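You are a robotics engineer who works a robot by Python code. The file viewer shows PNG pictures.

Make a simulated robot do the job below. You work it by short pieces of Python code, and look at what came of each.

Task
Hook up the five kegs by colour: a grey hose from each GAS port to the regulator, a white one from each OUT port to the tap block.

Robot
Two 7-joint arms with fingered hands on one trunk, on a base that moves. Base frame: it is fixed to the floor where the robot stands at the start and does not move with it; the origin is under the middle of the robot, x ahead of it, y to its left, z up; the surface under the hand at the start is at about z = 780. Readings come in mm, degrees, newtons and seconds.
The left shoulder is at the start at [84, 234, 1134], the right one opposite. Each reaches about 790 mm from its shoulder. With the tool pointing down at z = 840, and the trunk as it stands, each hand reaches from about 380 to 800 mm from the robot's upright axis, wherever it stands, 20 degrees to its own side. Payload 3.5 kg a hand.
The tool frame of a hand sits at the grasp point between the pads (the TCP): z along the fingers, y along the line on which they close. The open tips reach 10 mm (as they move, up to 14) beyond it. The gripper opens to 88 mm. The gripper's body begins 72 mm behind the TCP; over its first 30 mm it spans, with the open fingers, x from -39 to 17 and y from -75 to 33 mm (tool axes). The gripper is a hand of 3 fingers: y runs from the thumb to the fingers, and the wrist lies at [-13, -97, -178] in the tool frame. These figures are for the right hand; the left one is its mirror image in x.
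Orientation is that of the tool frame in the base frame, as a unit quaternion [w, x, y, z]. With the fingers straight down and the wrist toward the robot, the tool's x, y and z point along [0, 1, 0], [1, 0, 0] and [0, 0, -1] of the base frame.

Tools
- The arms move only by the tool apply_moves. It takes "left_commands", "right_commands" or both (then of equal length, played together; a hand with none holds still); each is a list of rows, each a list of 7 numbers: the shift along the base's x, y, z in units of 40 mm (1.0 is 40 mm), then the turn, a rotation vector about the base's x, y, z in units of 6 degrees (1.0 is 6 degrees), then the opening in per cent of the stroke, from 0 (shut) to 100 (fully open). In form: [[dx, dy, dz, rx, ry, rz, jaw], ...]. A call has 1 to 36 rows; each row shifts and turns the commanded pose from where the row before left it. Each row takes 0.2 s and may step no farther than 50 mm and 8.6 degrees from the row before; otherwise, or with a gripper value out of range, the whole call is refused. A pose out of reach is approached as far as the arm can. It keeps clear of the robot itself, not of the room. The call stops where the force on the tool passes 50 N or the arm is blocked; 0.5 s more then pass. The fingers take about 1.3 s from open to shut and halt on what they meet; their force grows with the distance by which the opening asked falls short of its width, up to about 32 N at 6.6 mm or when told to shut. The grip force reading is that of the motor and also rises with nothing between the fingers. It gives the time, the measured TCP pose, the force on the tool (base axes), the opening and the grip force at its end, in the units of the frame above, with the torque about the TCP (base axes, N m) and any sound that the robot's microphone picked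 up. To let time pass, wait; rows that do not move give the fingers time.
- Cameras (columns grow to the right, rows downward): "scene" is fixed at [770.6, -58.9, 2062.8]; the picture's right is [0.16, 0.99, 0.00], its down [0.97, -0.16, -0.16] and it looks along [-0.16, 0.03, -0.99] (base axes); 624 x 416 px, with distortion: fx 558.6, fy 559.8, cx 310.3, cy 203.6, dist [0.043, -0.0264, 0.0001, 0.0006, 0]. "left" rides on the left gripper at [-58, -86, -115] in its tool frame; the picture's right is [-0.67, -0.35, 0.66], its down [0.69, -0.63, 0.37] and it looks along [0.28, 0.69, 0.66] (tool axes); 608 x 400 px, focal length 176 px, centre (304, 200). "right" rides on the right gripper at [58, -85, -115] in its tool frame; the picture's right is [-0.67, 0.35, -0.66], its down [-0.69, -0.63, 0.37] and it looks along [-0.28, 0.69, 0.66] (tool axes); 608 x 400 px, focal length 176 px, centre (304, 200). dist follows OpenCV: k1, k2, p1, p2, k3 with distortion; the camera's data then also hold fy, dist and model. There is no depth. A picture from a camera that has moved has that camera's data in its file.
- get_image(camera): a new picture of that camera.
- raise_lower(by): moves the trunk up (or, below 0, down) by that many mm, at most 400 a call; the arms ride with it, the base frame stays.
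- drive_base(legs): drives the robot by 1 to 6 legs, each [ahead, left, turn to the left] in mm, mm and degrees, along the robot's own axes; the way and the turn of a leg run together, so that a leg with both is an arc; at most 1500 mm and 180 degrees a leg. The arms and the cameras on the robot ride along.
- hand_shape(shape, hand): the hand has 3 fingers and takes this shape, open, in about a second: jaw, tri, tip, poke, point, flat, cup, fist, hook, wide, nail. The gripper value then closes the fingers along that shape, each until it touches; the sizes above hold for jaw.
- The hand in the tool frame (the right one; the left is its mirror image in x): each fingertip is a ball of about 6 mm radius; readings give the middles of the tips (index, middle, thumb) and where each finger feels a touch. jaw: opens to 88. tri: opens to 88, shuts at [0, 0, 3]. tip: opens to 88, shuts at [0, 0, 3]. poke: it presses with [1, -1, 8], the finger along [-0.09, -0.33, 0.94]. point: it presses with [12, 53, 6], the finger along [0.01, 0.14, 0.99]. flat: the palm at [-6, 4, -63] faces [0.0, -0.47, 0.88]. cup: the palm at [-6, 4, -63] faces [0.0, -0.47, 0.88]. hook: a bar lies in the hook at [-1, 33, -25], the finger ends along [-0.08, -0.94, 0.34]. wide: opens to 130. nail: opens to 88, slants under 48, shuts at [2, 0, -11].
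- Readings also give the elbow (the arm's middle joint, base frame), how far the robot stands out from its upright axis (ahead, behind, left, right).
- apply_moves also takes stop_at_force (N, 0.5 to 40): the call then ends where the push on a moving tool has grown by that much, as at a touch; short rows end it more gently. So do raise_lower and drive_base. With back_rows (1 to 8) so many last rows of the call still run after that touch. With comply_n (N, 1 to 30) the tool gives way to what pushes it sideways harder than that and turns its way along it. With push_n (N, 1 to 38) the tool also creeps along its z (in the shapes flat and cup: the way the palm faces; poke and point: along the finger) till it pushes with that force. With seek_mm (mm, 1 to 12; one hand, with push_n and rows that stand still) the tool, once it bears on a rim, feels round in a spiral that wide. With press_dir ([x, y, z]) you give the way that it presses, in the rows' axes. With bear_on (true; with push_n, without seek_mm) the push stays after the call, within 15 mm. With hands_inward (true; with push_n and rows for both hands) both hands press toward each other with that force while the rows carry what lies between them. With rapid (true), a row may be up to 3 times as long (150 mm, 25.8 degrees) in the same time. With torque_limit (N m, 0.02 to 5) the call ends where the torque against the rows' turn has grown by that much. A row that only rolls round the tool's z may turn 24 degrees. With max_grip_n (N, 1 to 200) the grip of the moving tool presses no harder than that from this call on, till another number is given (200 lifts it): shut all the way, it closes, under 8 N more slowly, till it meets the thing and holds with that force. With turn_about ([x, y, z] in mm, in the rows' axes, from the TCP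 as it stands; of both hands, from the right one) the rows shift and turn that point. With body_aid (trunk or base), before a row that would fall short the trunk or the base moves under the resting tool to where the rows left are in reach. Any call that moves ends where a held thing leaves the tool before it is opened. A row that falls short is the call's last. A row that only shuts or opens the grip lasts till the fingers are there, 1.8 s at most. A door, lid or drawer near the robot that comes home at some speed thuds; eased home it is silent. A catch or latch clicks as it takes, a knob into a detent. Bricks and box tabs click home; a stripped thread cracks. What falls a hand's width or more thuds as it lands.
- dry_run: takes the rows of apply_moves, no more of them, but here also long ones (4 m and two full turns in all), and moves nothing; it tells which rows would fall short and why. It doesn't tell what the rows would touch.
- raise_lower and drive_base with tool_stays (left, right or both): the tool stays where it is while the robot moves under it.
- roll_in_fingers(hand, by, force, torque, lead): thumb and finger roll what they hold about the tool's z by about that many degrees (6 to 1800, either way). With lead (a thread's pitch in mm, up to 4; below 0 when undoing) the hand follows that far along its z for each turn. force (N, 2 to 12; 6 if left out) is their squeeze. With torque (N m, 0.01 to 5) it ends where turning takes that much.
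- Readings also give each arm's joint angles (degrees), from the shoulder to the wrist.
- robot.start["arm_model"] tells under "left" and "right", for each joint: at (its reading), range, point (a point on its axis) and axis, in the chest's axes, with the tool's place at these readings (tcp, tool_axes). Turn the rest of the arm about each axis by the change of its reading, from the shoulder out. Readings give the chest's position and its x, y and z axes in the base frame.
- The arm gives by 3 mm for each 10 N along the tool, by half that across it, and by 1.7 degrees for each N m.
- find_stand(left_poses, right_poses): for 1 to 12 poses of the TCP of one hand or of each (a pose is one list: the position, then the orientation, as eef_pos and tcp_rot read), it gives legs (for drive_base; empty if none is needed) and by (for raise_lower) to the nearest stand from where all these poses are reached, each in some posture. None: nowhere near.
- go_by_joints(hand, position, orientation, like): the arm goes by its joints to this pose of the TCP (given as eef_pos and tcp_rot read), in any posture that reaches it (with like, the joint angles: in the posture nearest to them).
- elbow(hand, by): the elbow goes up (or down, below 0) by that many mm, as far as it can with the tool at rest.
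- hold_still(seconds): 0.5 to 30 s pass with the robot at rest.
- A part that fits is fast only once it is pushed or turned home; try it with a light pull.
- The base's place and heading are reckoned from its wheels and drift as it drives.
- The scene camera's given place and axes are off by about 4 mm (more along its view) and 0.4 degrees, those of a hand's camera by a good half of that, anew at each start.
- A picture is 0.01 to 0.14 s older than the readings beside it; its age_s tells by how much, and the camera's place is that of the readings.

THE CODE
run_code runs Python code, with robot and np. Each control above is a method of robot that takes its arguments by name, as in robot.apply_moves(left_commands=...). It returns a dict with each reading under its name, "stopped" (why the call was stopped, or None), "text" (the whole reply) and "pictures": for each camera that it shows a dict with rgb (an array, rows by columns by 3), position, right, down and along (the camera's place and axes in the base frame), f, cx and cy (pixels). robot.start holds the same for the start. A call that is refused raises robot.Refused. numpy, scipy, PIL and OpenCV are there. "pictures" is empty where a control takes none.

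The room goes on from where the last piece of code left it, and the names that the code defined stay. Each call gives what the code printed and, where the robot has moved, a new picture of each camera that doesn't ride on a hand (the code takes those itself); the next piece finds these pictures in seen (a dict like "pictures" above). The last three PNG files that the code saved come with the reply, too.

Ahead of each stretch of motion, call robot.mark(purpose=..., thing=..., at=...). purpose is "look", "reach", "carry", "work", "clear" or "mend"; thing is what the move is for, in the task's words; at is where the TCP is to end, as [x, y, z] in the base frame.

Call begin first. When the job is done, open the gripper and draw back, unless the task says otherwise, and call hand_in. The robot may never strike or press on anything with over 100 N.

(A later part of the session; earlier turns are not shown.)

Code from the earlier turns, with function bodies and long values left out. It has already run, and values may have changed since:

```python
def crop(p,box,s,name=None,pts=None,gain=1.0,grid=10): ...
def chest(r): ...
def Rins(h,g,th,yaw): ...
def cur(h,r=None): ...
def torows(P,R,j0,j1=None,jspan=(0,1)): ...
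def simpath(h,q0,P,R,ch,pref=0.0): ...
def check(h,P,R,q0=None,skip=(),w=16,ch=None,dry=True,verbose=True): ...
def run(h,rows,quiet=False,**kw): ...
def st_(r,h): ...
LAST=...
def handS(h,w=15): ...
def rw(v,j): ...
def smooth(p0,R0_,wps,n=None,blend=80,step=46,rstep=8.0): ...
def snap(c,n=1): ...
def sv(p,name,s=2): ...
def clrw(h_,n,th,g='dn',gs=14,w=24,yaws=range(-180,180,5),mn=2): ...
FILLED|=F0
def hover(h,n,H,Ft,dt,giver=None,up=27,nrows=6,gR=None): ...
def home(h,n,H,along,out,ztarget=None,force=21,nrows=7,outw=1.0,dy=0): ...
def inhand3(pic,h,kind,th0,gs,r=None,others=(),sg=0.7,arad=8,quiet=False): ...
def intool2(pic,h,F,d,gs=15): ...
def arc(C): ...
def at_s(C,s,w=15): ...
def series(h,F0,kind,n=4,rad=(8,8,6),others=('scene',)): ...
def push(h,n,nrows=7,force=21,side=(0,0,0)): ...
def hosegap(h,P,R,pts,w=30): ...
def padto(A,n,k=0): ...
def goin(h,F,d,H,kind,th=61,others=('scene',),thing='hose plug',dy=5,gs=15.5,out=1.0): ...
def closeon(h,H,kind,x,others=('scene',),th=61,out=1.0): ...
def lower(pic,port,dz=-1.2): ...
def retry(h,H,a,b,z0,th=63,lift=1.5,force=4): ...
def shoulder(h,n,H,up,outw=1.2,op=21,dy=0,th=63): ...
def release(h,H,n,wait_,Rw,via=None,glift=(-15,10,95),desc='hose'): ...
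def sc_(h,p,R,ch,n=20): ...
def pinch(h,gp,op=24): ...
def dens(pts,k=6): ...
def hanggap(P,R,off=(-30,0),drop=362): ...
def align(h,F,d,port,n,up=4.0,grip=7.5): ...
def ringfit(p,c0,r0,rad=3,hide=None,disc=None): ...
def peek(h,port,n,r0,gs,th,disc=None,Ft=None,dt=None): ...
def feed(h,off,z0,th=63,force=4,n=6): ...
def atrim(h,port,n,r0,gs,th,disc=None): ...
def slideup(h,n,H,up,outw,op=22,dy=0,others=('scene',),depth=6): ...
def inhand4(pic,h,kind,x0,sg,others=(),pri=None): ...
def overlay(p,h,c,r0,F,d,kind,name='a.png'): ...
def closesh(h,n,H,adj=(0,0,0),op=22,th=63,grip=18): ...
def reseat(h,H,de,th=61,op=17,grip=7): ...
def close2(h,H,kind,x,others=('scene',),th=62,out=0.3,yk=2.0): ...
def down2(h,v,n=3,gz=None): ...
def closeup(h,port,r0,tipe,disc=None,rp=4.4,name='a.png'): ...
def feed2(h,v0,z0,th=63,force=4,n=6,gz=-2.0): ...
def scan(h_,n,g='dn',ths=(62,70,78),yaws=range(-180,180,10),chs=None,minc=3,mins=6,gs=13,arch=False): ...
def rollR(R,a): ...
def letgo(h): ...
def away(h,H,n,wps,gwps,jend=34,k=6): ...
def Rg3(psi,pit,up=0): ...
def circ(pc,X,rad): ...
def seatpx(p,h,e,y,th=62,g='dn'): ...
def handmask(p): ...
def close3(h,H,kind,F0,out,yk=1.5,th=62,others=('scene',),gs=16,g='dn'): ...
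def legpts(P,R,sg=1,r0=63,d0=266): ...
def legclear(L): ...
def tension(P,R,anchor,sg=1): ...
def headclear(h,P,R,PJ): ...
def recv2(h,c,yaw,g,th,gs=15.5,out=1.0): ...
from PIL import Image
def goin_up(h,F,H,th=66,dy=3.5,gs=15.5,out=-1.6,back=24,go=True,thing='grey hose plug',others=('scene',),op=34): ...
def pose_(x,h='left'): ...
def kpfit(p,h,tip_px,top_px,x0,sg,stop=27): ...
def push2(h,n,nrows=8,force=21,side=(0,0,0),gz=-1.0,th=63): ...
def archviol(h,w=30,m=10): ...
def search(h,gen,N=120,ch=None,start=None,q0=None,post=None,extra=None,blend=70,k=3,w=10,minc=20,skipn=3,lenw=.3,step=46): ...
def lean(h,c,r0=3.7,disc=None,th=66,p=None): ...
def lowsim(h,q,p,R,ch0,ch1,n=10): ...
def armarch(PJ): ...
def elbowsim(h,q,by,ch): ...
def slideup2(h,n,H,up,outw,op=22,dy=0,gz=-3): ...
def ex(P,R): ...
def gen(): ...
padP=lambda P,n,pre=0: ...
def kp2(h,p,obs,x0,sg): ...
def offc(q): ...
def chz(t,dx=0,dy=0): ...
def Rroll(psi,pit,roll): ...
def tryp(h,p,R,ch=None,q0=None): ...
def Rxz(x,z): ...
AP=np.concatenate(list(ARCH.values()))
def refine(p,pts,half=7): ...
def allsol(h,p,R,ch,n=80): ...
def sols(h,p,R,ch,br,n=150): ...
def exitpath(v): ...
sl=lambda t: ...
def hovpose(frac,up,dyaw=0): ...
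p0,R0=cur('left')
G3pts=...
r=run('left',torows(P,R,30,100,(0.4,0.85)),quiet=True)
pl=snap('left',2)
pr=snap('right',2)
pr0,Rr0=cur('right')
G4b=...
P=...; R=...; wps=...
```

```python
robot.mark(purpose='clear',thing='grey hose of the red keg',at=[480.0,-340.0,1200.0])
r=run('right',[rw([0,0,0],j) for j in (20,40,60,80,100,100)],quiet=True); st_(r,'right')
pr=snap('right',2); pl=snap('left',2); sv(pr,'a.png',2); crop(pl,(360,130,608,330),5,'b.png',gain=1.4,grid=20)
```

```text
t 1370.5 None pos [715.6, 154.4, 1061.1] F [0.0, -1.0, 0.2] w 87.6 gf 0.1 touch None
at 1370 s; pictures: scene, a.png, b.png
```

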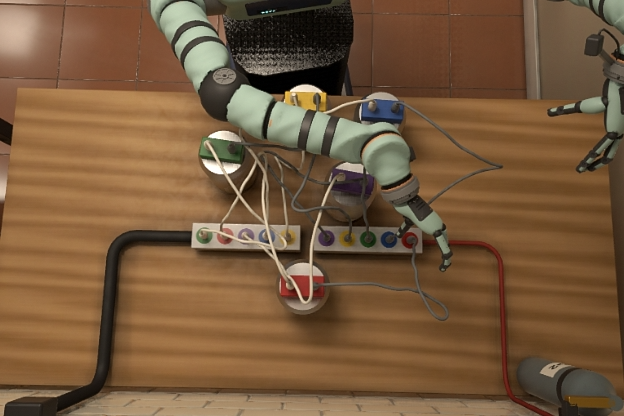

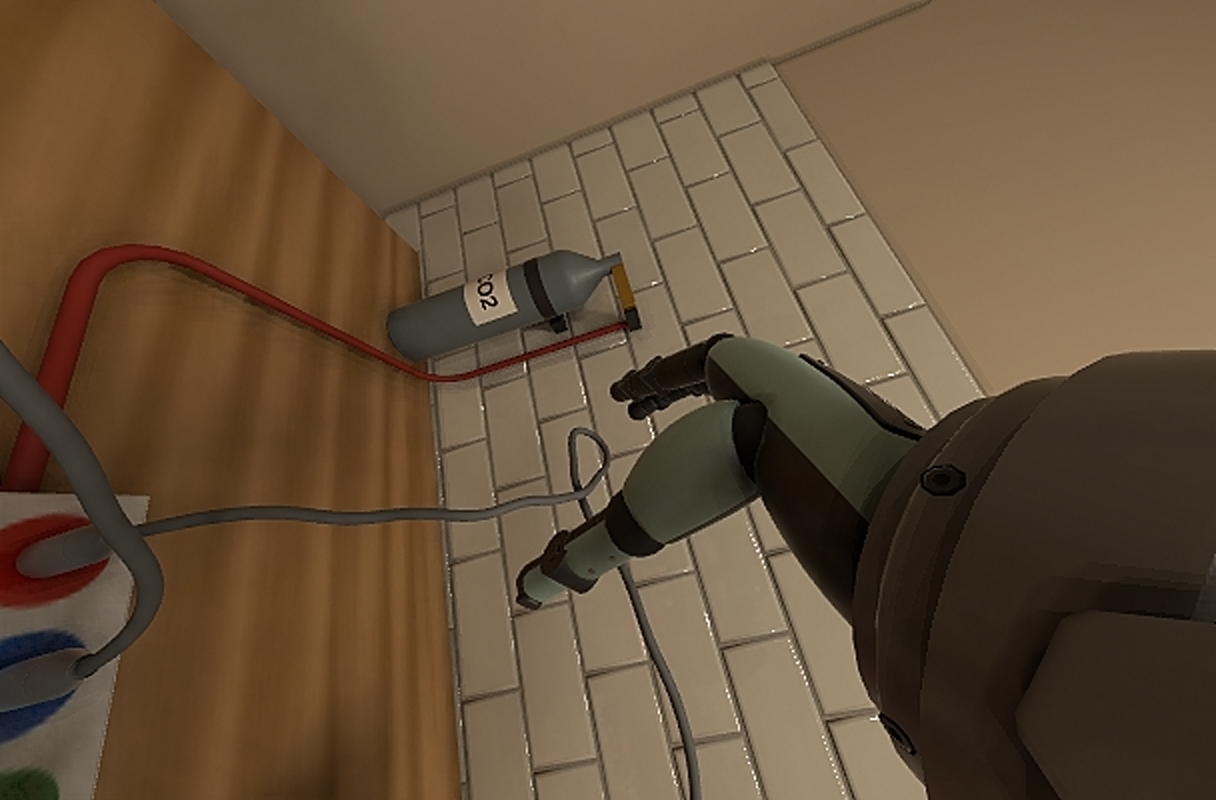

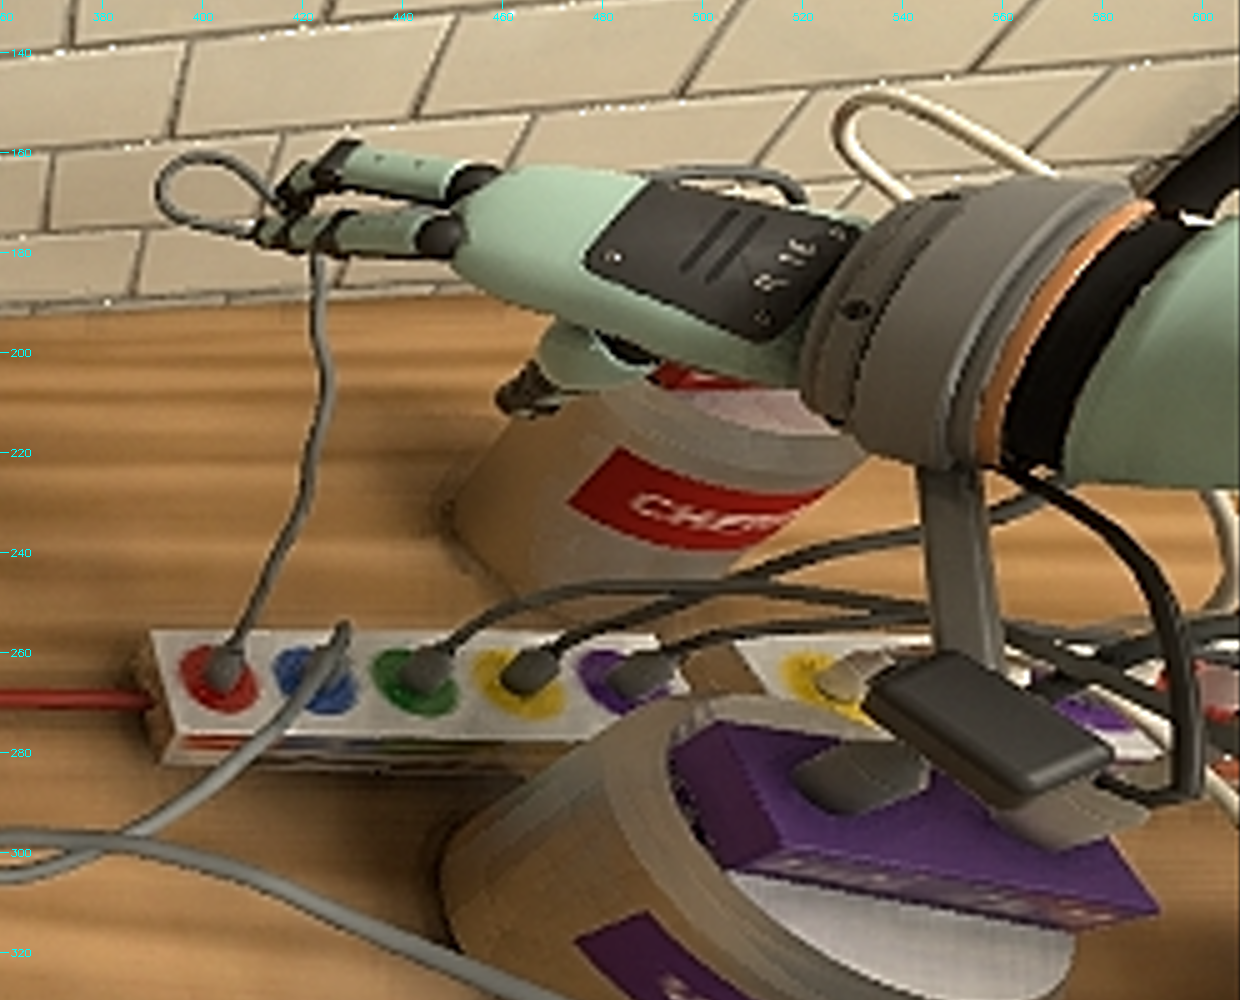

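```python
pr0,Rr0=cur('right')
wps=[((690,156,1135),Rr0),((640,130,1220),Rroll(10,33,-20)),((560,-60,1245),Rroll(10,28,-10)),((480,-340,1200),Rroll(20,20,0))]
P,R=smooth(pr0,Rr0,wps,step=42,blend=50)
Q,t=check('right',P,R,w=88)
assert 'every row' in t
r=run('right',torows(P,R,100),quiet=True); st_(r,'right'); print(r['text'][-300:])
ps=snap('scene',4); pr=snap('right',3); pl=snap('left',3)
crop(ps,(180,70,520,340),4,'a.png',gain=1.25,grid=0); sv(pr,'b.png',2); sv(pl,'c.png',2)
```

```text
rows 25 hand clear (80.7, 'plugpG', [60.0, -89.0, -119.0]) at 0 | sim err 0 margin 21 arm clear 50@4 minJ6 59 end [139. 109. -70. 103. 136. -91.  41.] elbow [ 166. -511. 1133.]
  dry: every row is in reach
t 1376.4 None pos [480.4, -338.2, 1200.5] F [0.2, 0.2, -0.3] w 87.7 gf 0.0 touch None 
nts allow a turn about the tool's z of: [90.0, -40.0]
trunk travel left (down, up): [-105.0, 350.0]
robot x, y, heading: [-5.1, 2.4, -0.0]
stands out: [649.0, 240.0, 551.0, 579.0]
chest position: [69.5, -0.1, 1014.6]
chest axes: [[0.9477, 0.0, -0.3192], [0.0, 1.0, -0.0001], [0.3192, 0.0001, 0.9477]]
at 1376 s; pictures: scene, a.png, b.png, c.png
```

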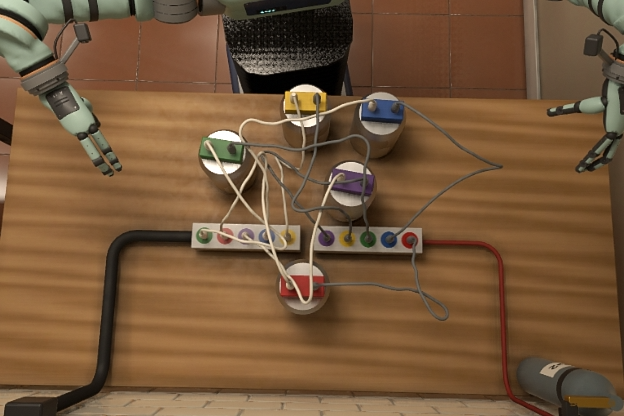

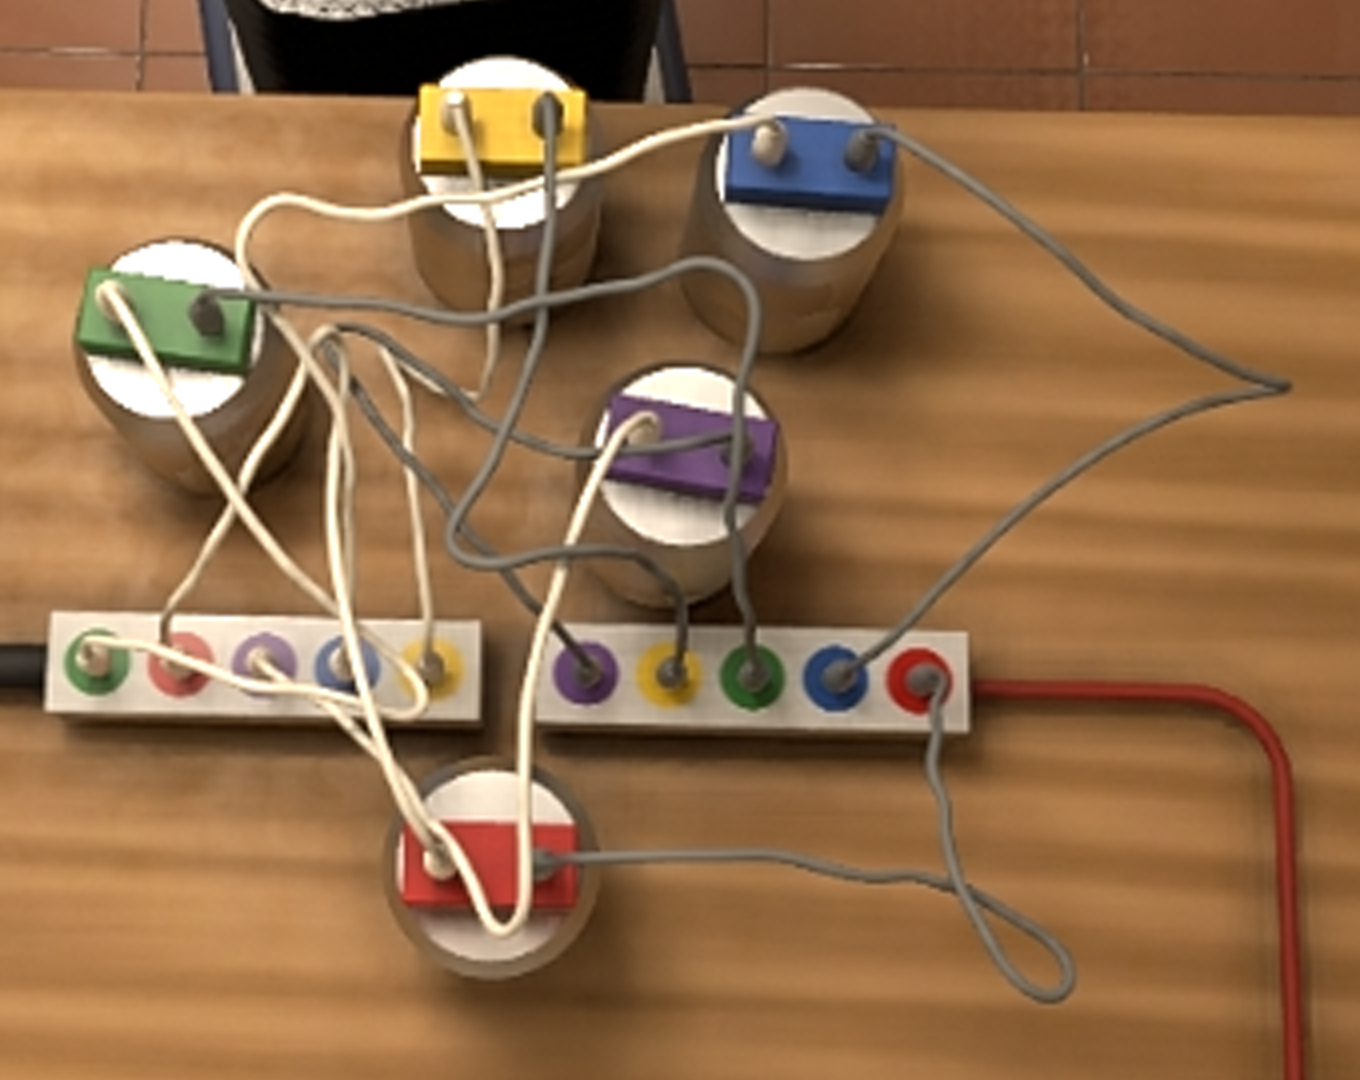

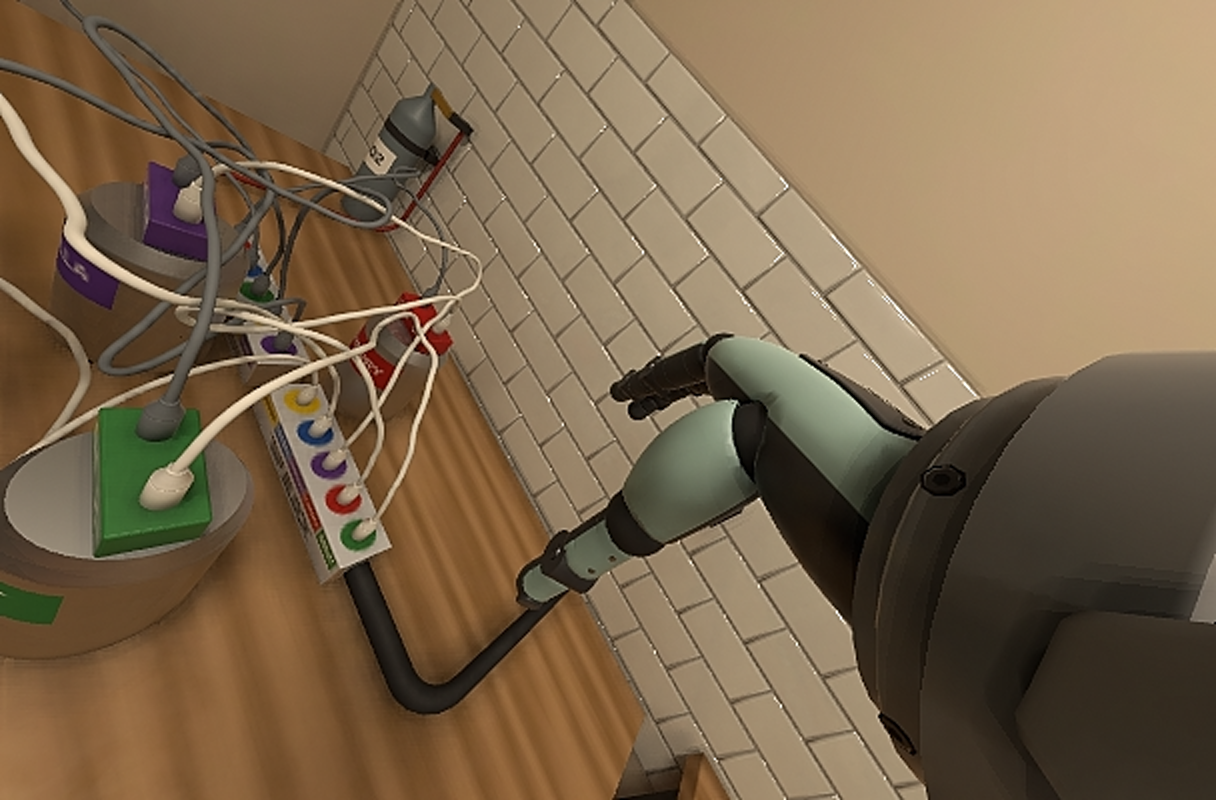

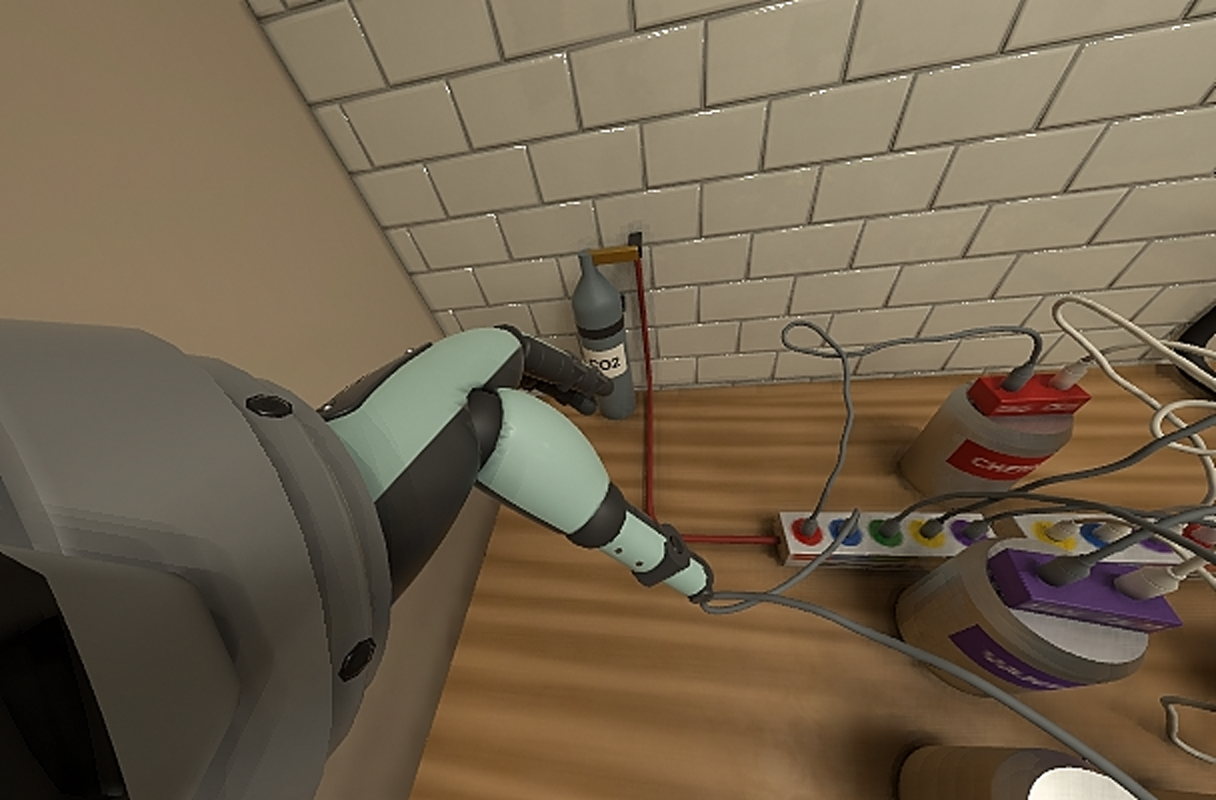

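```python
s0=robot.start['pictures']['scene']
a=crop({'rgb':s0['rgb'].astype(float)},(180,70,440,330),3,gain=1.25,grid=20); b=crop(ps,(180,70,440,330),3,gain=1.25,grid=20)
Image.fromarray(np.hstack([a,b])).save('a.png')
crop(pr,(30,60,250,300),5,'b.png',gain=1.4,grid=0); crop(pl,(380,160,608,330),6,'c.png',gain=1.5,grid=0)
print(sorted(FILLED),len(FILLED))
```

```text
['Rb', 'Rg', 'Rp', 'Rr', 'Ry', 'Tb', 'Tg', 'Tp', 'Tr', 'Ty', 'bG', 'bO', 'gG', 'gO', 'pG', 'pO', 'rG', 'rO', 'yG', 'yO'] 20
at 1376 s; pictures: a.png, b.png, c.png
```

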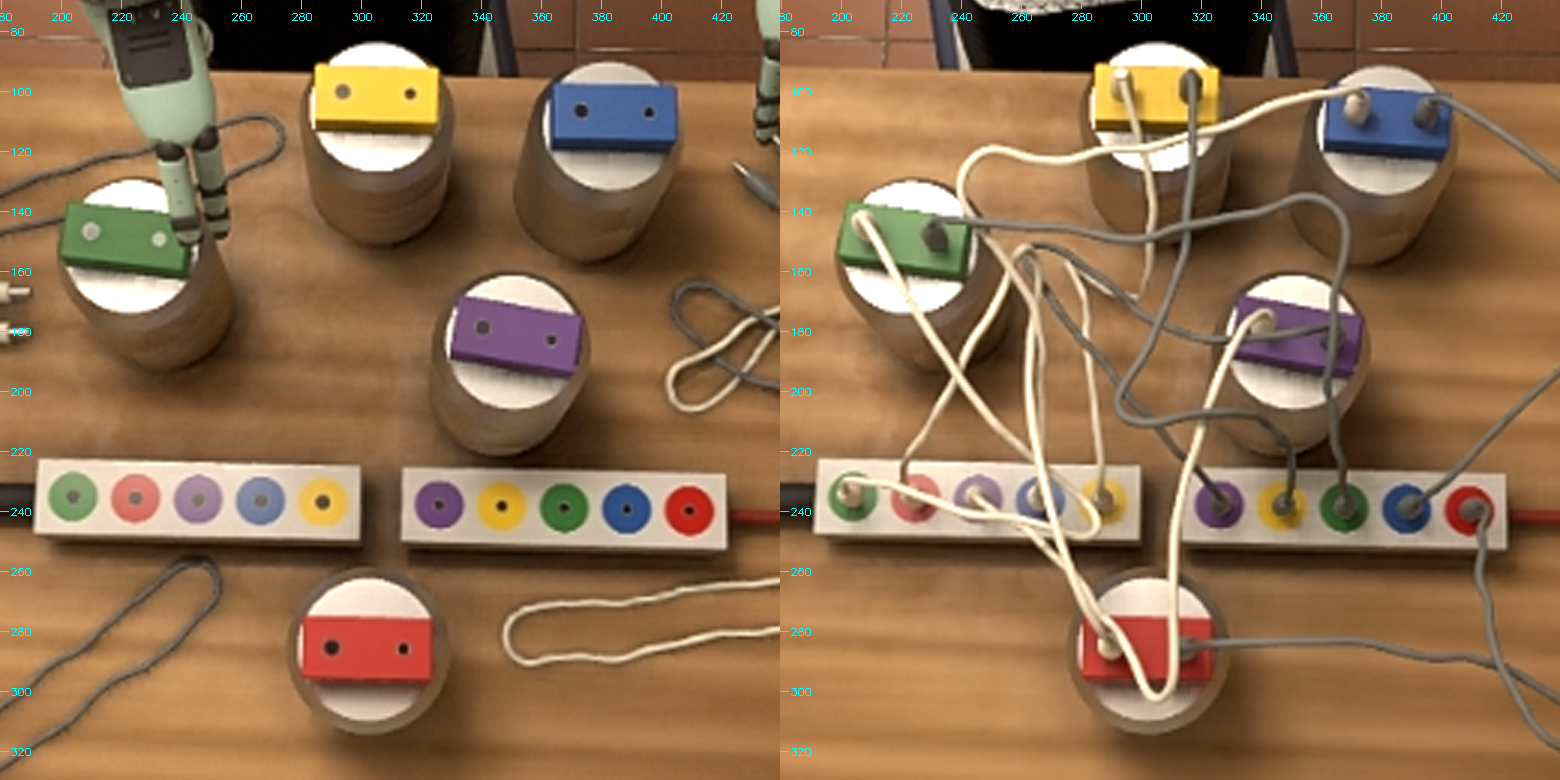

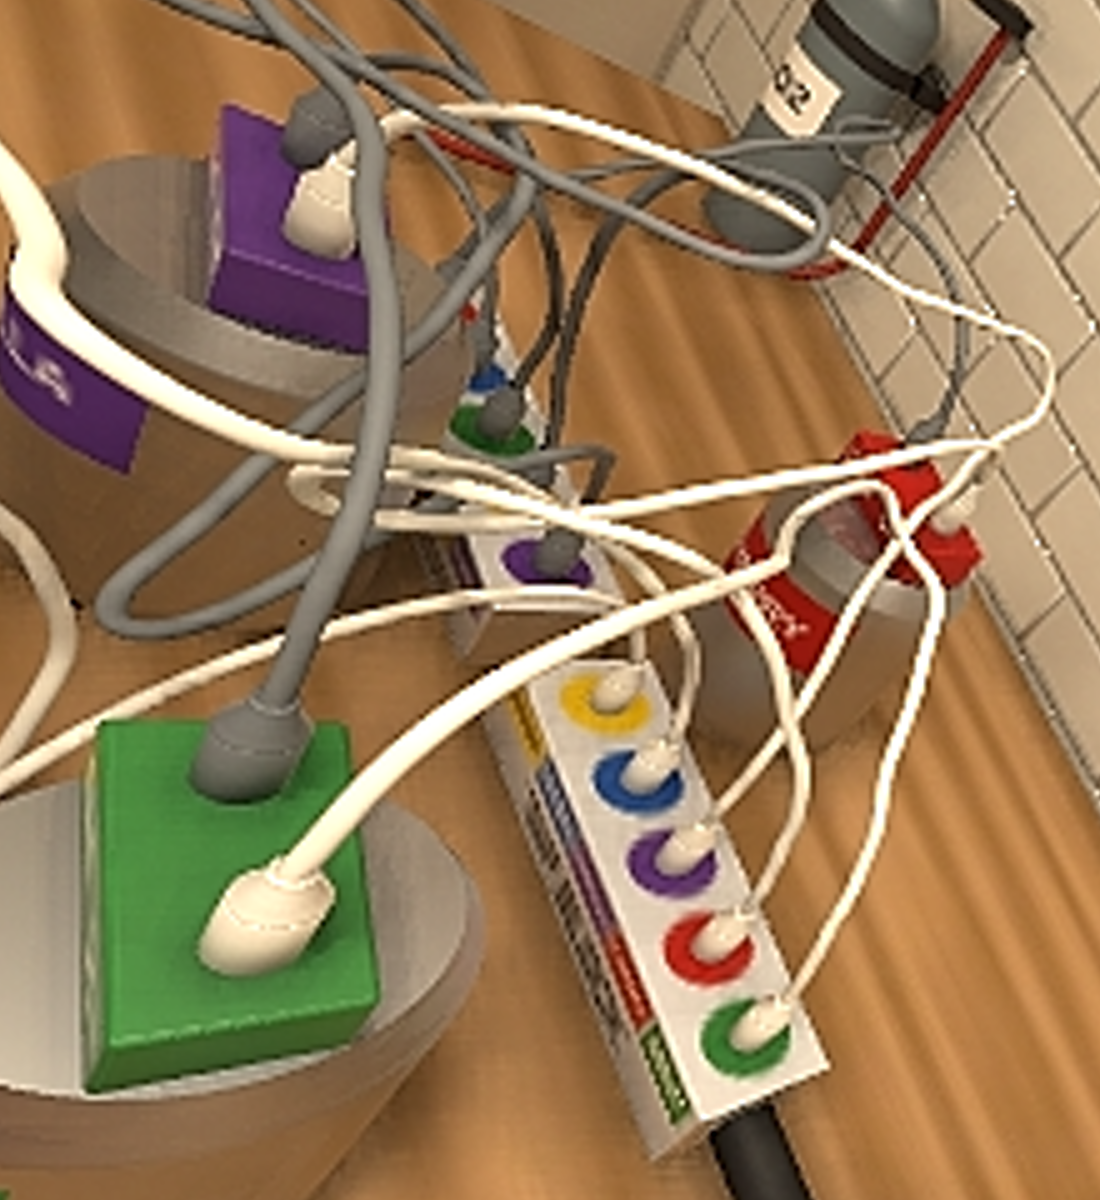

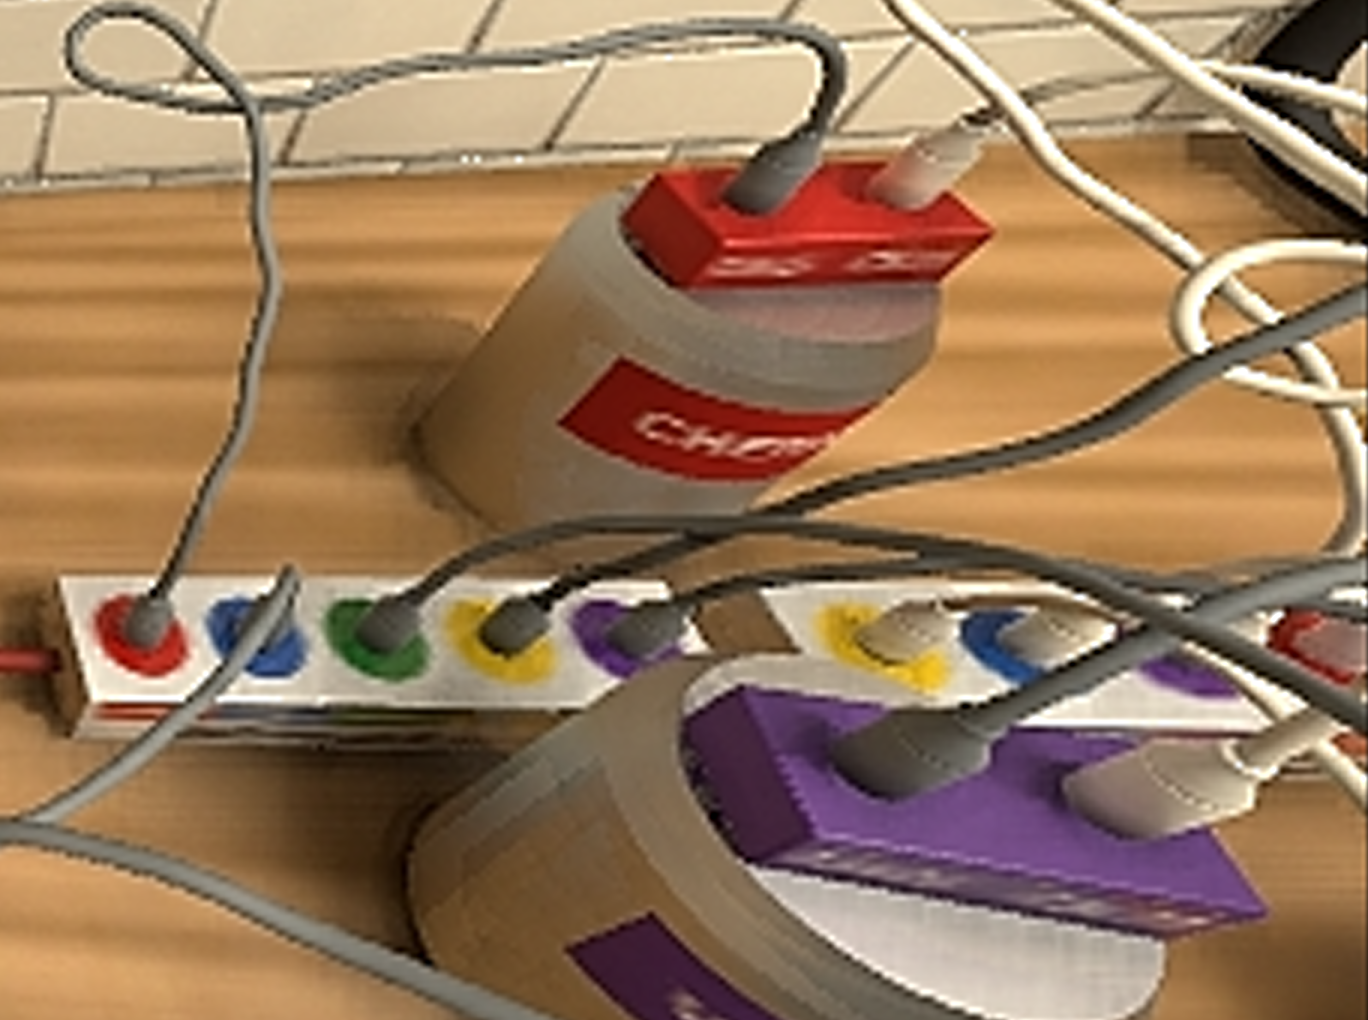

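Request:
hand_in()

```text
Handed in.
```

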